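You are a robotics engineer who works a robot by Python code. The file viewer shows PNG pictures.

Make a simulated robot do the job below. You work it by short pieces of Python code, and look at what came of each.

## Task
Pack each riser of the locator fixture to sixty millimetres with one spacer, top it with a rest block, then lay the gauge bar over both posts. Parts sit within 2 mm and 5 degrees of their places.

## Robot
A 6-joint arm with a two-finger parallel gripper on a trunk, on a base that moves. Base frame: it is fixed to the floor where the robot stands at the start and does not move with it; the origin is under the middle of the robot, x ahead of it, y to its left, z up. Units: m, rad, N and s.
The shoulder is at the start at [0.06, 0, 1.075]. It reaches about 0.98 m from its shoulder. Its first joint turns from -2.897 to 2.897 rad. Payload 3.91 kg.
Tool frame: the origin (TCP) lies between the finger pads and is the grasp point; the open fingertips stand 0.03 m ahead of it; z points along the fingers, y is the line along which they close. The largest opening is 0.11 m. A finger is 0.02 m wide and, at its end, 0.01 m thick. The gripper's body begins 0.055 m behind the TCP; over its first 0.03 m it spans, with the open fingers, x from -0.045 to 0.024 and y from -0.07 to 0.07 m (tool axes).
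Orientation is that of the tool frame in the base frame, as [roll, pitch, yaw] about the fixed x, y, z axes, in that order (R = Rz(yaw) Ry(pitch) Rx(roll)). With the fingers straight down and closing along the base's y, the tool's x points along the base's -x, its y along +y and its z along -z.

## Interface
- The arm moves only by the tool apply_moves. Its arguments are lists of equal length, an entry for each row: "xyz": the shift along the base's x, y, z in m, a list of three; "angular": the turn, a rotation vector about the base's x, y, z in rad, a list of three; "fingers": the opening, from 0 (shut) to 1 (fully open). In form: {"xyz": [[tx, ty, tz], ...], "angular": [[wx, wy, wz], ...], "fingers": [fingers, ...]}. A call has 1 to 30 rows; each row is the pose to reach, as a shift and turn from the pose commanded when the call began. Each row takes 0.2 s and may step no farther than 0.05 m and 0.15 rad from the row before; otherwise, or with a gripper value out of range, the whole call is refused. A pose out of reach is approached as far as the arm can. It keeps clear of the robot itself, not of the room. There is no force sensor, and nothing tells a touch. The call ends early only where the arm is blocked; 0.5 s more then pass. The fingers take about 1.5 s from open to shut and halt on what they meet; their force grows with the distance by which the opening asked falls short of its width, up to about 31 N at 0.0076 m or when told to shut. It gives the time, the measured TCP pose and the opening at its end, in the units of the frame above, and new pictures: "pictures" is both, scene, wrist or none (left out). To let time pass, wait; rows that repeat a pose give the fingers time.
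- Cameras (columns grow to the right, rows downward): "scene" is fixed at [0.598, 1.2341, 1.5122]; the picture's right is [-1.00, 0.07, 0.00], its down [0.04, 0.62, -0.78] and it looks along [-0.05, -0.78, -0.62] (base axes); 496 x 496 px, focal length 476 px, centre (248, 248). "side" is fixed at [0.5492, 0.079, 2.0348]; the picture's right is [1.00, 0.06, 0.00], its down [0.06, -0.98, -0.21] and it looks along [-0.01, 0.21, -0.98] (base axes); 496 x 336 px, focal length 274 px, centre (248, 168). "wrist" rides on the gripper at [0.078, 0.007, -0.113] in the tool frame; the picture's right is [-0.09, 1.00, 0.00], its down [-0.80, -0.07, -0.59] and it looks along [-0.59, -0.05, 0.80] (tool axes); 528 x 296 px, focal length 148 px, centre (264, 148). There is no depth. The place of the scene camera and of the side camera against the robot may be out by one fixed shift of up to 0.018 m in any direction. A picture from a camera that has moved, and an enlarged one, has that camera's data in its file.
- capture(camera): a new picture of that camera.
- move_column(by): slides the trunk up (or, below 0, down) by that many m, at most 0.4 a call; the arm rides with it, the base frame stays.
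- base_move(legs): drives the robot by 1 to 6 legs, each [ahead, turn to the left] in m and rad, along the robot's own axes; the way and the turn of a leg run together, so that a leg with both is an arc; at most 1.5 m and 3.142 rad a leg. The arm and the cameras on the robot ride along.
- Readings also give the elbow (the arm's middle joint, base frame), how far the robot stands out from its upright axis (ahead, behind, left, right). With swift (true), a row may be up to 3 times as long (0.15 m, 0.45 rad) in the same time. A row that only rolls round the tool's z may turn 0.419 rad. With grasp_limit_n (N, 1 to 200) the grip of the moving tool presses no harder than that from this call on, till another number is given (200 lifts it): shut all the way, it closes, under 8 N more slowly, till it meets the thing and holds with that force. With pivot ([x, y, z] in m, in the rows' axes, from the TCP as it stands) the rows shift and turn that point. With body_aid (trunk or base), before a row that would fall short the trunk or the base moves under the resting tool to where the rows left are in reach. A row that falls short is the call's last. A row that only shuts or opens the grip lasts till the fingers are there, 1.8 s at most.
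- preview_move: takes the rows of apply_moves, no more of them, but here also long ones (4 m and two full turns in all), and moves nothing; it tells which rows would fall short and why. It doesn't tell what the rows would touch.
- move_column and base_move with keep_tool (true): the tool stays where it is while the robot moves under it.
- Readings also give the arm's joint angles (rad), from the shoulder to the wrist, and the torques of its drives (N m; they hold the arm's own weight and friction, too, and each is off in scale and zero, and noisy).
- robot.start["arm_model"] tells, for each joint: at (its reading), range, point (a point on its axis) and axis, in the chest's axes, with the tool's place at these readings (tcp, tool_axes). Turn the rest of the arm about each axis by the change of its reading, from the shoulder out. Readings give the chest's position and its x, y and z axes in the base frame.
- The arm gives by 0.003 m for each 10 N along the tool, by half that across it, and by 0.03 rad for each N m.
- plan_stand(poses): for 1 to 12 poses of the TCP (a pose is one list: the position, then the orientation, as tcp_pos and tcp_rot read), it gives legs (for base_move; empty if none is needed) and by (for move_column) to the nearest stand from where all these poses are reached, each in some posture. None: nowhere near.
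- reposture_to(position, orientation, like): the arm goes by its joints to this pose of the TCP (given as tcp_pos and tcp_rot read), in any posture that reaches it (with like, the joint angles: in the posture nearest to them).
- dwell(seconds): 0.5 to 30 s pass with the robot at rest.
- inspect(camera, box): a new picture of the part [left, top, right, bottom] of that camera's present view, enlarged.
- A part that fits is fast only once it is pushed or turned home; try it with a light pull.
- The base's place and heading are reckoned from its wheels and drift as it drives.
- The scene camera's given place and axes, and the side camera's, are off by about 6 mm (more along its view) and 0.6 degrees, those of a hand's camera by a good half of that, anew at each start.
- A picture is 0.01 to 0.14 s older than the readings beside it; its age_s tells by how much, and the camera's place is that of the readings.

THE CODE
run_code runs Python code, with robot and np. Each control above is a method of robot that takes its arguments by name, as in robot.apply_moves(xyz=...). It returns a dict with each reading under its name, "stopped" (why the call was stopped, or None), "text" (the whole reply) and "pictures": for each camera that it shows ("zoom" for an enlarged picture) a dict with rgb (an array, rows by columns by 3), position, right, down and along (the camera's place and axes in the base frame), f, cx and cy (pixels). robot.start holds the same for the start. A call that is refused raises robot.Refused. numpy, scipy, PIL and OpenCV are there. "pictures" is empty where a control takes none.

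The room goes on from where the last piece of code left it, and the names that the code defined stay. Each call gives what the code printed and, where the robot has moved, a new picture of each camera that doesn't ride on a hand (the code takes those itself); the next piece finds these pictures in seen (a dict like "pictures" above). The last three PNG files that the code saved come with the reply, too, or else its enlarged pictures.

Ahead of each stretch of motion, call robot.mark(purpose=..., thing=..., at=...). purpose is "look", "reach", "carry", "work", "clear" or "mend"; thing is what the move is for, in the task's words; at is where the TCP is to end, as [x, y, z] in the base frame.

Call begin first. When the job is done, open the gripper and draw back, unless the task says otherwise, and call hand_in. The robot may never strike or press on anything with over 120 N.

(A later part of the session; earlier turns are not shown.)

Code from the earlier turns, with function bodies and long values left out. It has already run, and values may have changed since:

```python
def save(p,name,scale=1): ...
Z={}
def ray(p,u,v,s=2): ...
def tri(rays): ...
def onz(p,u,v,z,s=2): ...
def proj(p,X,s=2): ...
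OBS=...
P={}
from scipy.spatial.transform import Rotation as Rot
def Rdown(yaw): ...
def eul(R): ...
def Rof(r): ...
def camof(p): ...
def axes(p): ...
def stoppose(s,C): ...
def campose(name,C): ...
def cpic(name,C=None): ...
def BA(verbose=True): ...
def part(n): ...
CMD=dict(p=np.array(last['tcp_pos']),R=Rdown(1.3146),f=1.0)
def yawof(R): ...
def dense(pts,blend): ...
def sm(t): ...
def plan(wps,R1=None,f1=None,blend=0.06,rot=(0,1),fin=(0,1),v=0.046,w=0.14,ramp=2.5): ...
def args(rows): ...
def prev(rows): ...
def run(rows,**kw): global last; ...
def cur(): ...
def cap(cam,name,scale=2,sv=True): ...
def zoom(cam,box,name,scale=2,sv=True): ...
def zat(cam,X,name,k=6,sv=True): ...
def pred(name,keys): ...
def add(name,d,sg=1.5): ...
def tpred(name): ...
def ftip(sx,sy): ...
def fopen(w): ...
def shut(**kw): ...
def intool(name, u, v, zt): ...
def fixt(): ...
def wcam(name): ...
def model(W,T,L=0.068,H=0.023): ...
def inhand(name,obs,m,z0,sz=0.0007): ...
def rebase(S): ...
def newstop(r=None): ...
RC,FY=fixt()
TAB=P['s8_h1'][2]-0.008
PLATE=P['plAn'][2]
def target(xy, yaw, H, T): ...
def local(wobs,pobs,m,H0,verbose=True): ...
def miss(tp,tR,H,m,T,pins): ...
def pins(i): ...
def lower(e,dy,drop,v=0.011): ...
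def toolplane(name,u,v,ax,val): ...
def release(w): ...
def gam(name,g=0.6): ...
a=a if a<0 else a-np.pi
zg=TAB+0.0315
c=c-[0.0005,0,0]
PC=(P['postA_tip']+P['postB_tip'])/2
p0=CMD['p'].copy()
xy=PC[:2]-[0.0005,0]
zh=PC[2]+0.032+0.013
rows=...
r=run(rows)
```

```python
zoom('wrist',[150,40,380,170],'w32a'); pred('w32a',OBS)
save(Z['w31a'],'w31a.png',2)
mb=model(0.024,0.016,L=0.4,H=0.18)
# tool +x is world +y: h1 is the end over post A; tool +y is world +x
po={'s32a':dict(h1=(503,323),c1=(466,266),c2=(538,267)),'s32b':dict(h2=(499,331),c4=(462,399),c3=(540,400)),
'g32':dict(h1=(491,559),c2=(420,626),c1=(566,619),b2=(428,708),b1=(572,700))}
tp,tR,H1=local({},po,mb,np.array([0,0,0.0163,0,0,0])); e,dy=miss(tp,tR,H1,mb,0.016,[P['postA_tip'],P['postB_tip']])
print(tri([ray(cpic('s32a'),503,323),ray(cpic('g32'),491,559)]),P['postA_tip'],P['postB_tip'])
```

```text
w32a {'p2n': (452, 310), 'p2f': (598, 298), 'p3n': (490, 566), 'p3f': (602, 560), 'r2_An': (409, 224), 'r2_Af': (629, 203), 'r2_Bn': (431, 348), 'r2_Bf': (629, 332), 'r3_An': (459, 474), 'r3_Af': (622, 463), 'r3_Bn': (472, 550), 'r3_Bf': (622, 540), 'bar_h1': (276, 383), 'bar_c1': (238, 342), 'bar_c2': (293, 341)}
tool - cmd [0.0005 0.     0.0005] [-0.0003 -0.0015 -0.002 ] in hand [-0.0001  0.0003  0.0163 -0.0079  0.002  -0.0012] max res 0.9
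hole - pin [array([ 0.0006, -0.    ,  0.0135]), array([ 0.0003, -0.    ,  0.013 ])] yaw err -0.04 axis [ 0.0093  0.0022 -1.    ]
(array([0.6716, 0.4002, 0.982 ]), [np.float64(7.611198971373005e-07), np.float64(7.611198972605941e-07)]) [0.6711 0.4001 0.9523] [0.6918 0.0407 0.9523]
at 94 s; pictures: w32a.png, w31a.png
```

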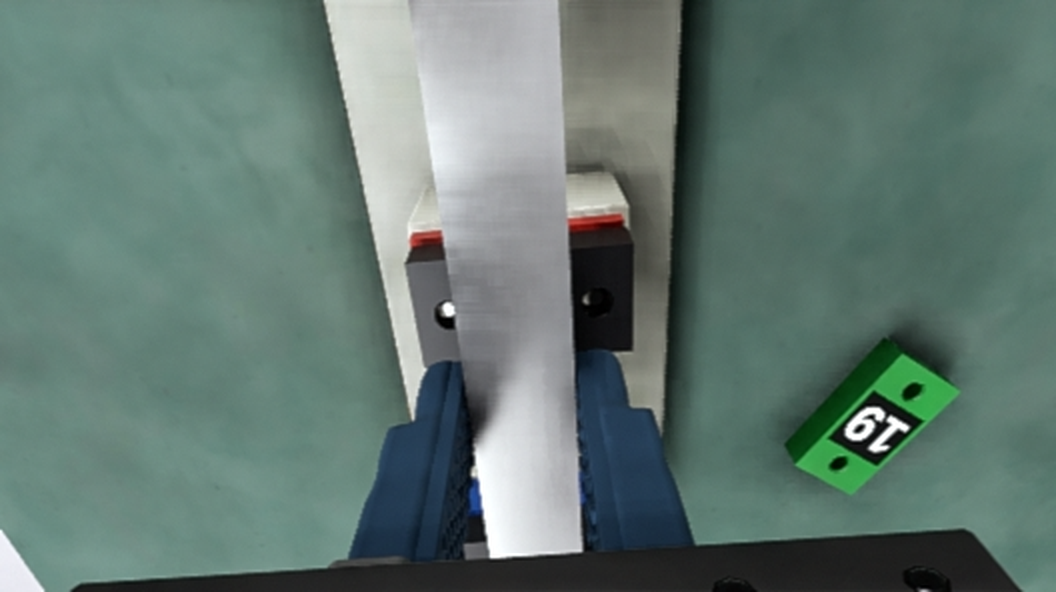

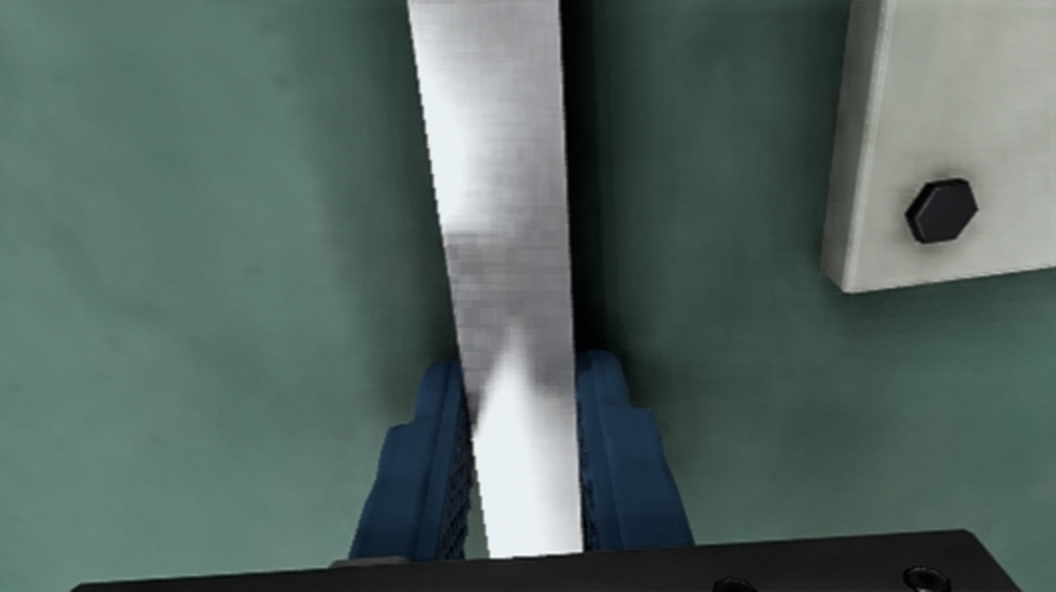

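```python
drop=e[2]+PC[2]-(PLATE+0.0882); print(drop)
r=lower(e,dy,drop,v=0.008); s=newstop()
zat('side',P['postA_tip'],'s33a'); zat('side',P['postB_tip'],'s33b')
zat('scene',P['postA_tip']+[0,-0.04,0.0],'g33')
```

```text
0.04190351203677056
t 96.2 rows 8 tcp [0.6803, 0.2198, 0.9546] err [-0.0002 -0.0006 -0.0008] rot err [ 0.0001 -0.0016 -0.0049] gap 0.0238 q [1.843, 0.735, 0.0, 1.461, 0.002, 0.944, 0.988] tau [0.55, -37.64, 0.14, -7.25, 0.14, 0.05, 0.05] chest [0.1298, 0.4732, 1.0751]
at 96 s; pictures: scene, side, s33a.png, s33b.png, g33.png
```

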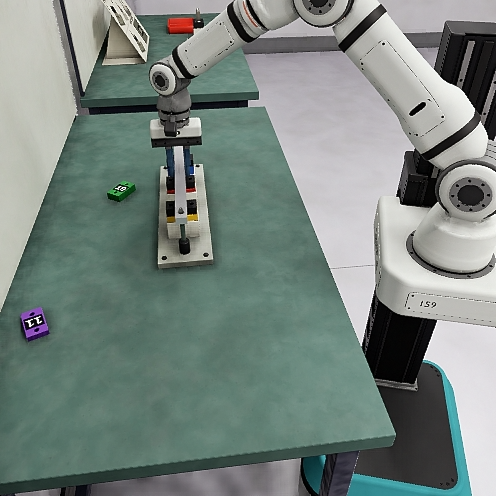

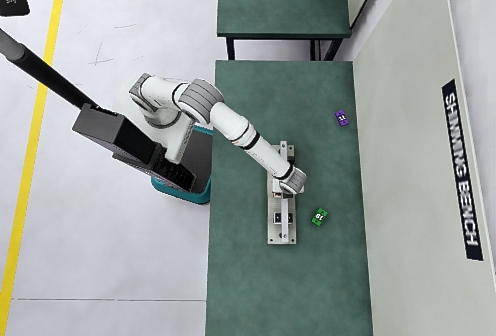

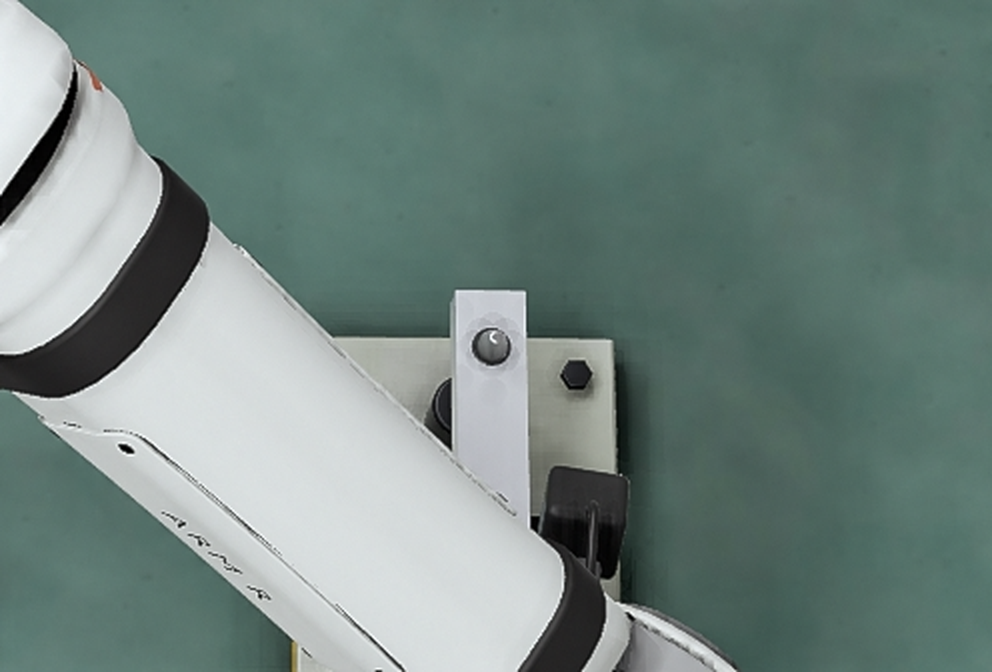

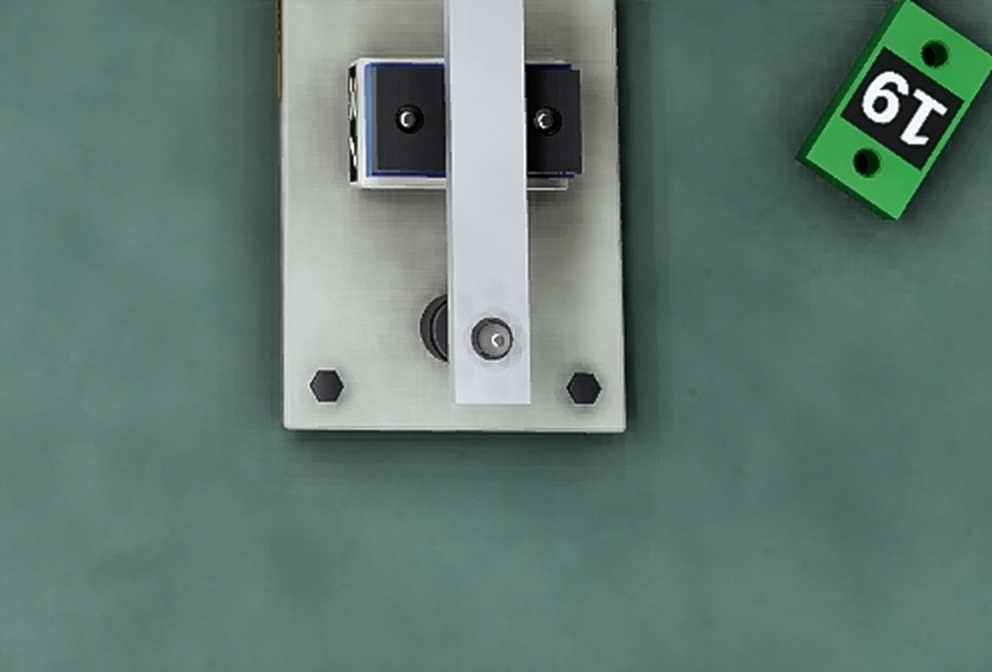

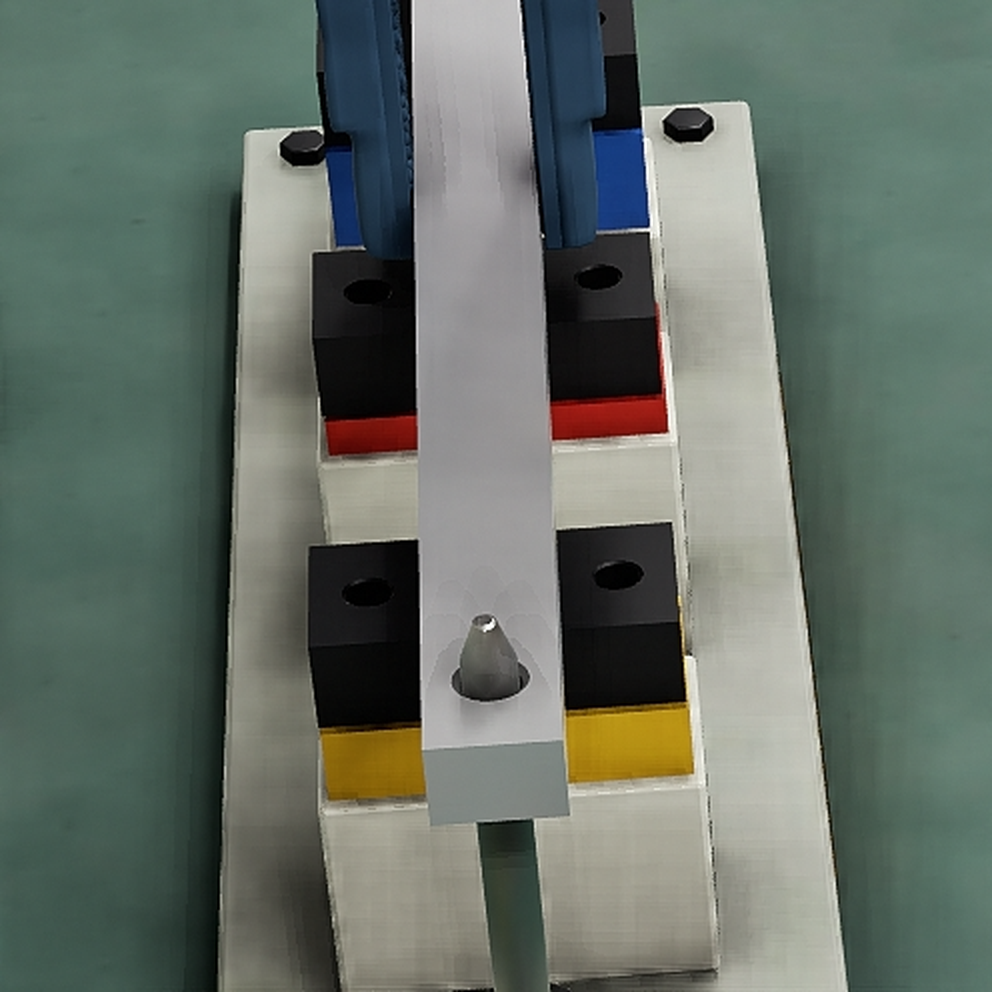

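```python
p0=CMD['p'].copy()
robot.mark(purpose='clear',thing='gauge bar',at=[0.53,0.29,1.07])
r=release(0.044)
r=run(plan([[p0[0],p0[1],1.035],[0.53,0.29,1.07]],f1=1.0,blend=0.045,fin=(0.15,0.9),v=0.04,ramp=2.5)); s=newstop()
zoom('scene',[128,135,238,245],'f1'); zoom('side',[228,135,338,250],'f2')
zoom('wrist',[330,20,528,200],'f3')
```

```text
t 97.2 rows 1 tcp [0.6802, 0.2196, 0.9543] err [-0.0003 -0.0008 -0.0011] rot err [ 0.0001 -0.0026 -0.0009] gap 0.0449 q [1.843, 0.735, 0.0, 1.461, 0.003, 0.944, 0.984] tau [-0.09, -34.37, -0.04, -7.0, -0.02, -0.11, -0.06] chest [0.1296, 0.4733, 1.0751]
t 99.5 rows 9 tcp [0.5296, 0.2912, 1.0692] err [-0.0004  0.0012 -0.0008] rot err [-0.002   0.0005 -0.0029] gap 0.1094 q [1.874, 0.232, 0.0, 1.948, -0.005, 0.96, 0.958] tau [-0.22, -20.5, -0.26, -7.45, -0.1, -0.05, -0.01] chest [0.1296, 0.4733, 1.075]
at 99 s; pictures: scene, side, f1.png, f2.png, f3.png
```

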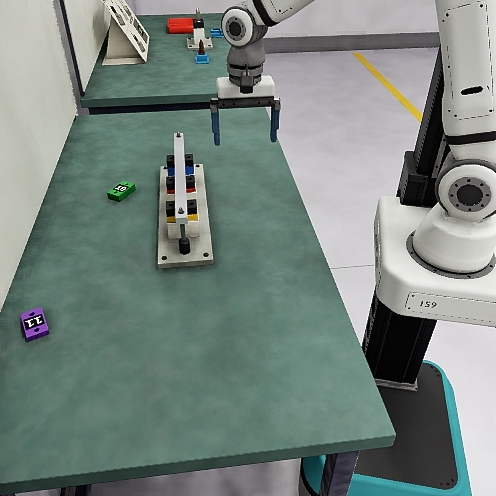

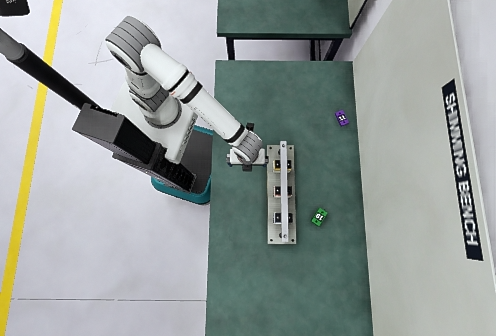

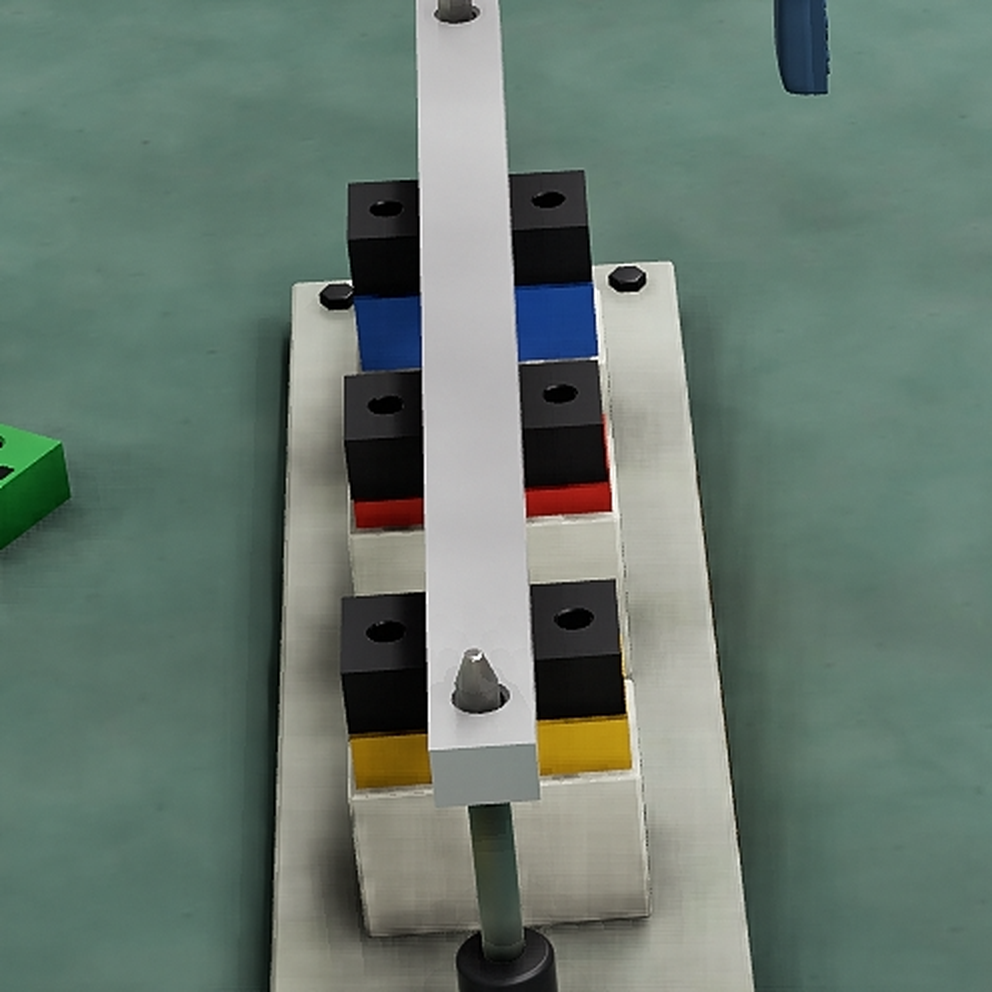

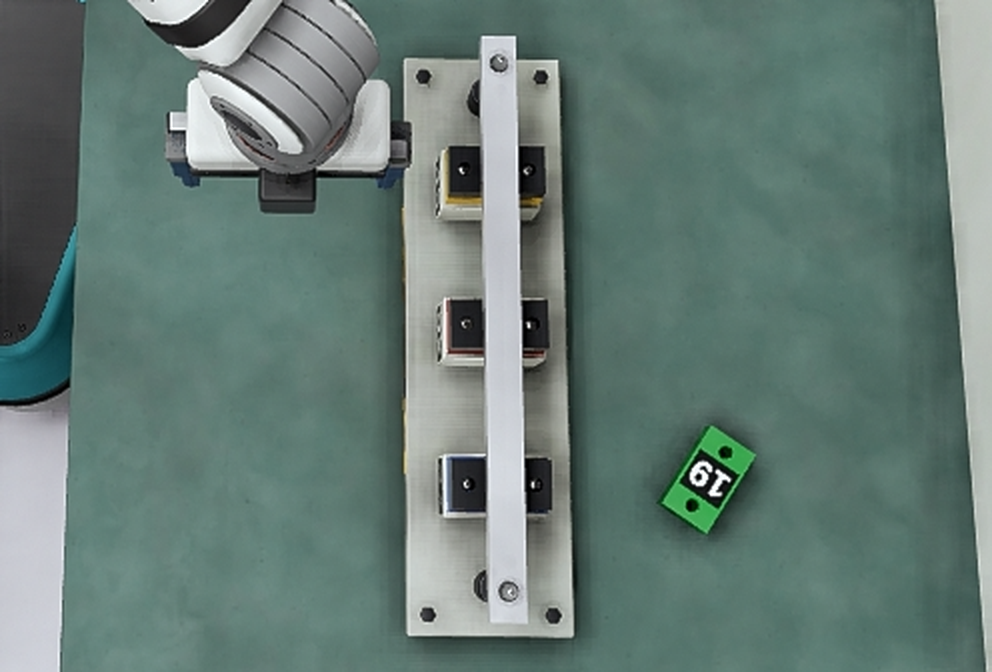

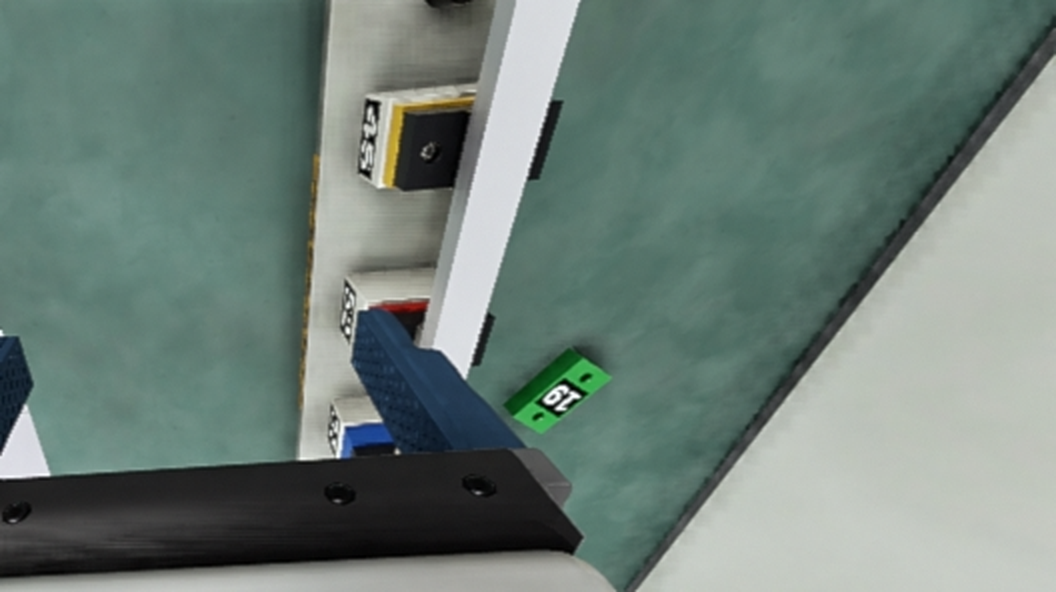

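```python
zat('scene',P['postB_tip']+[0,0.03,-0.01],'f4'); zat('side',P['postB_tip'],'f5',sv=False); zat('side',P['postA_tip'],'f6',sv=False)
def T(a,b): 
    x=tri([ray(cpic(a[0]),*a[1:]),ray(cpic(b[0]),*b[1:])])[0]; return x
for nm,a,b in [('bar A corner',('f1',535,742),('f2',481,36)),('bar A corner',('f1',429,748),('f2',516,37))]: x=T(a,b); print(nm,x,'over plate',round(x[2]-PLATE,4))
for i,(a,b) in enumerate([((574,618),(384,631)),((560,393),(385,405)),((548,200),(385,208))]):
    for uv,pin in zip((a,b),pins(i)):
        x=onz(cpic('f1'),*uv,PLATE+0.078); print('block',i+1,'hole - pin if seated',(x-pin)[:2])
print(proj(cpic('f4'),P['postB_tip']*[1,1,0]+[0,0,PLATE+0.104]),[proj(cpic('f4'),P['postB_tip']*[1,1,0]+[0,0,PLATE+0.104]+Rot.from_euler('z',FY).apply([sx*0.012,-0.02,0])) for sx in (1,-1)])
```

```text
bar A corner [0.6574 0.4195 0.9407] over plate 0.1052
bar A corner [0.6817 0.4204 0.9408] over plate 0.1053
block 1 hole - pin if seated [ 0.0006 -0.0018]
block 1 hole - pin if seated [ 0.0012 -0.0017]
block 2 hole - pin if seated [ 0.0003 -0.0021]
block 2 hole - pin if seated [ 0.0006 -0.0016]
block 3 hole - pin if seated [ 0.0002 -0.0017]
block 3 hole - pin if seated [ 0.0007 -0.0026]
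[502.8417 451.4608] [array([447.9124, 415.487 ]), array([555.0776, 409.7911])]
at 99 s; pictures: f4.png
```

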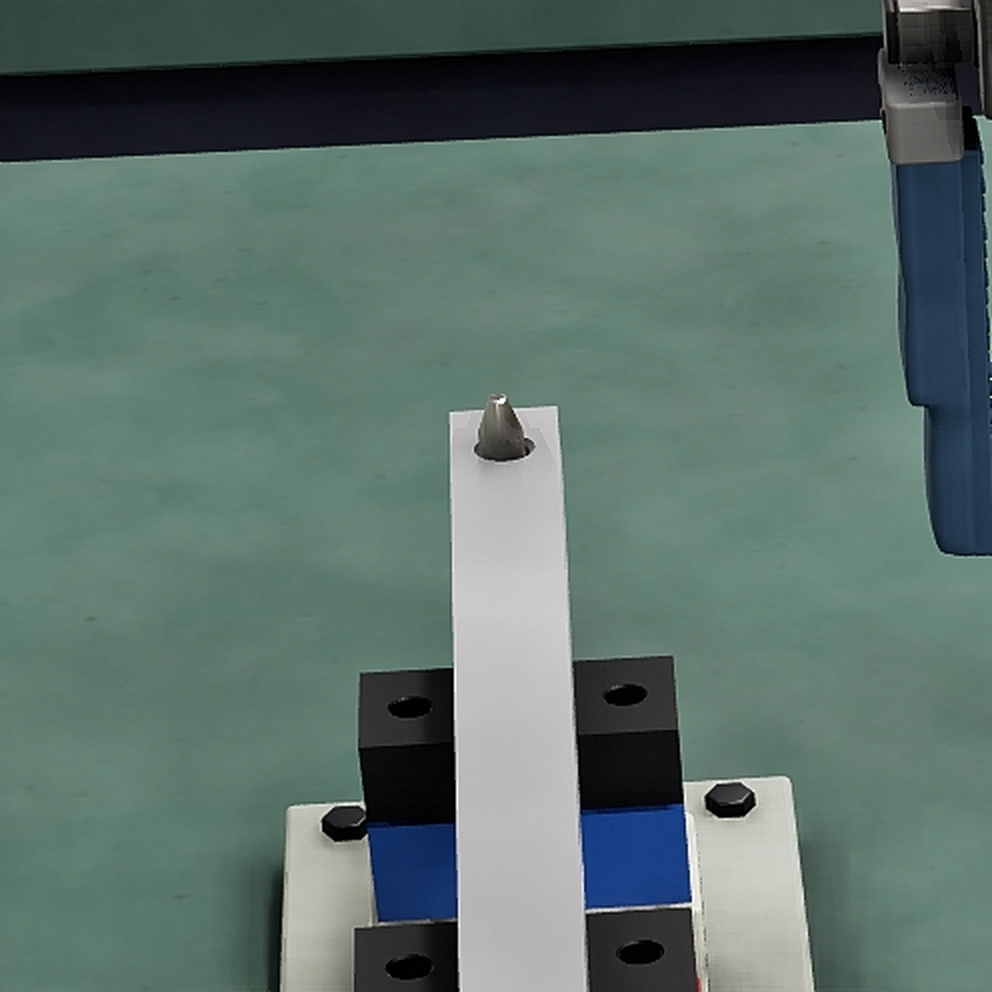

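```python
save(Z['f5'],'f5.png',2)
for a,b in [(('f4',678,730),('s33b',376,68)),(('f4',359,747),('s33b',580,70)),(('f4',360,672),('s33b',581,172)),(('f4',673,656),('s33b',377,171))]:
    x=T(a,b); print('block3 top',x,round(x[2]-PLATE,4))
for a,b in [(('f4',557,406),('s33b',456,403)),(('f4',449,411),('s33b',531,404))]:
    x=T(a,b); print('bar B top',x,round(x[2]-PLATE,4))
u=np.array([np.cos(FY),np.sin(FY),0]); v=np.array([-np.sin(FY),np.cos(FY),0])
def height(name,uv,xy):
    zs=np.linspace(0.85,0.96,1101); c=cpic(name); d=[abs(proj(c,[xy[0],xy[1],z])[1]-uv[1]) for z in zs]; return round(zs[int(np.argmin(d))]-PLATE,4)
print('spacer 23 top',height('g10b',(660,582),RC[2]-0.034*u+0.019*v),'bottom',height('g10b',(667,675),RC[2]-0.034*u+0.019*v))
print('spacer 8 top',height('g24',(677,630),RC[1]-0.034*u+0.019*v),'bottom',height('g24',(680,665),RC[1]-0.034*u+0.019*v))
print('spacer 15 top',height('g20',(688,641),RC[0]-0.034*u+0.019*v),'bottom',height('g20',(694,708),RC[0]-0.034*u+0.019*v))
print('block 3 top',height('f4',(678,730),RC[2]-0.034*u+0.017*v),'bottom',height('f4',(683,802),RC[2]-0.034*u+0.017*v))
```

```text
block3 top [0.653  0.1252 0.914 ] 0.0785
block3 top [0.7207 0.1291 0.9144] 0.079
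block3 top [0.7223 0.0957 0.9148] 0.0793
block3 top [0.6548 0.0915 0.9141] 0.0787
bar B top [0.6806 0.02   0.9404] 0.1049
bar B top [0.7046 0.0213 0.9405] 0.105
spacer 23 top 0.0608 bottom 0.038
spacer 8 top 0.0615 bottom 0.0533
spacer 15 top 0.0612 bottom 0.046
block 3 top 0.0788 bottom 0.0614
at 99 s; pictures: f5.png
```

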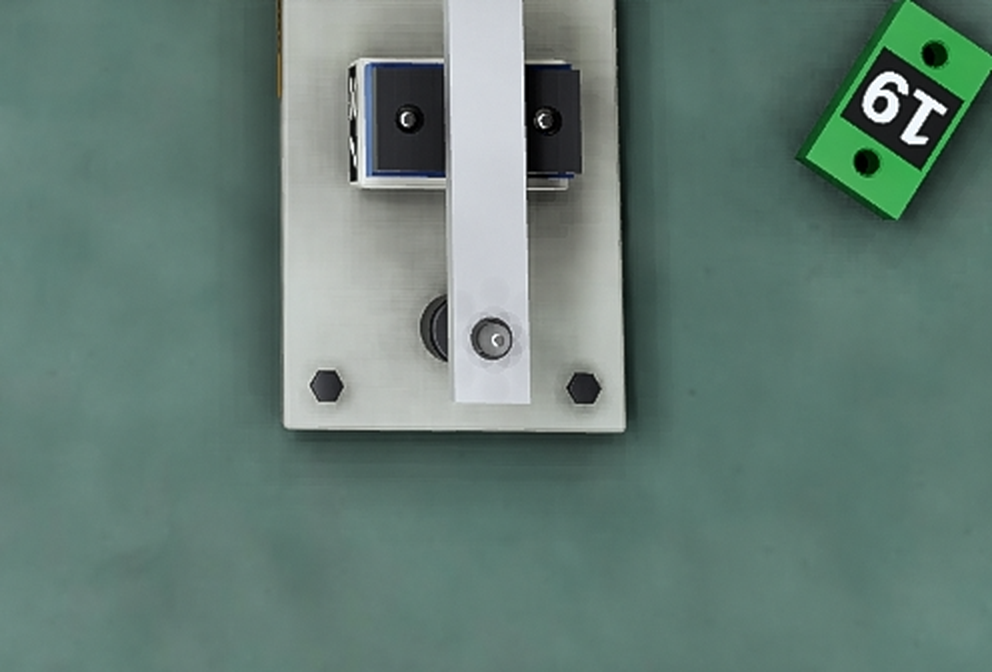

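Request:
hand_in()

```text
Handed in.
```

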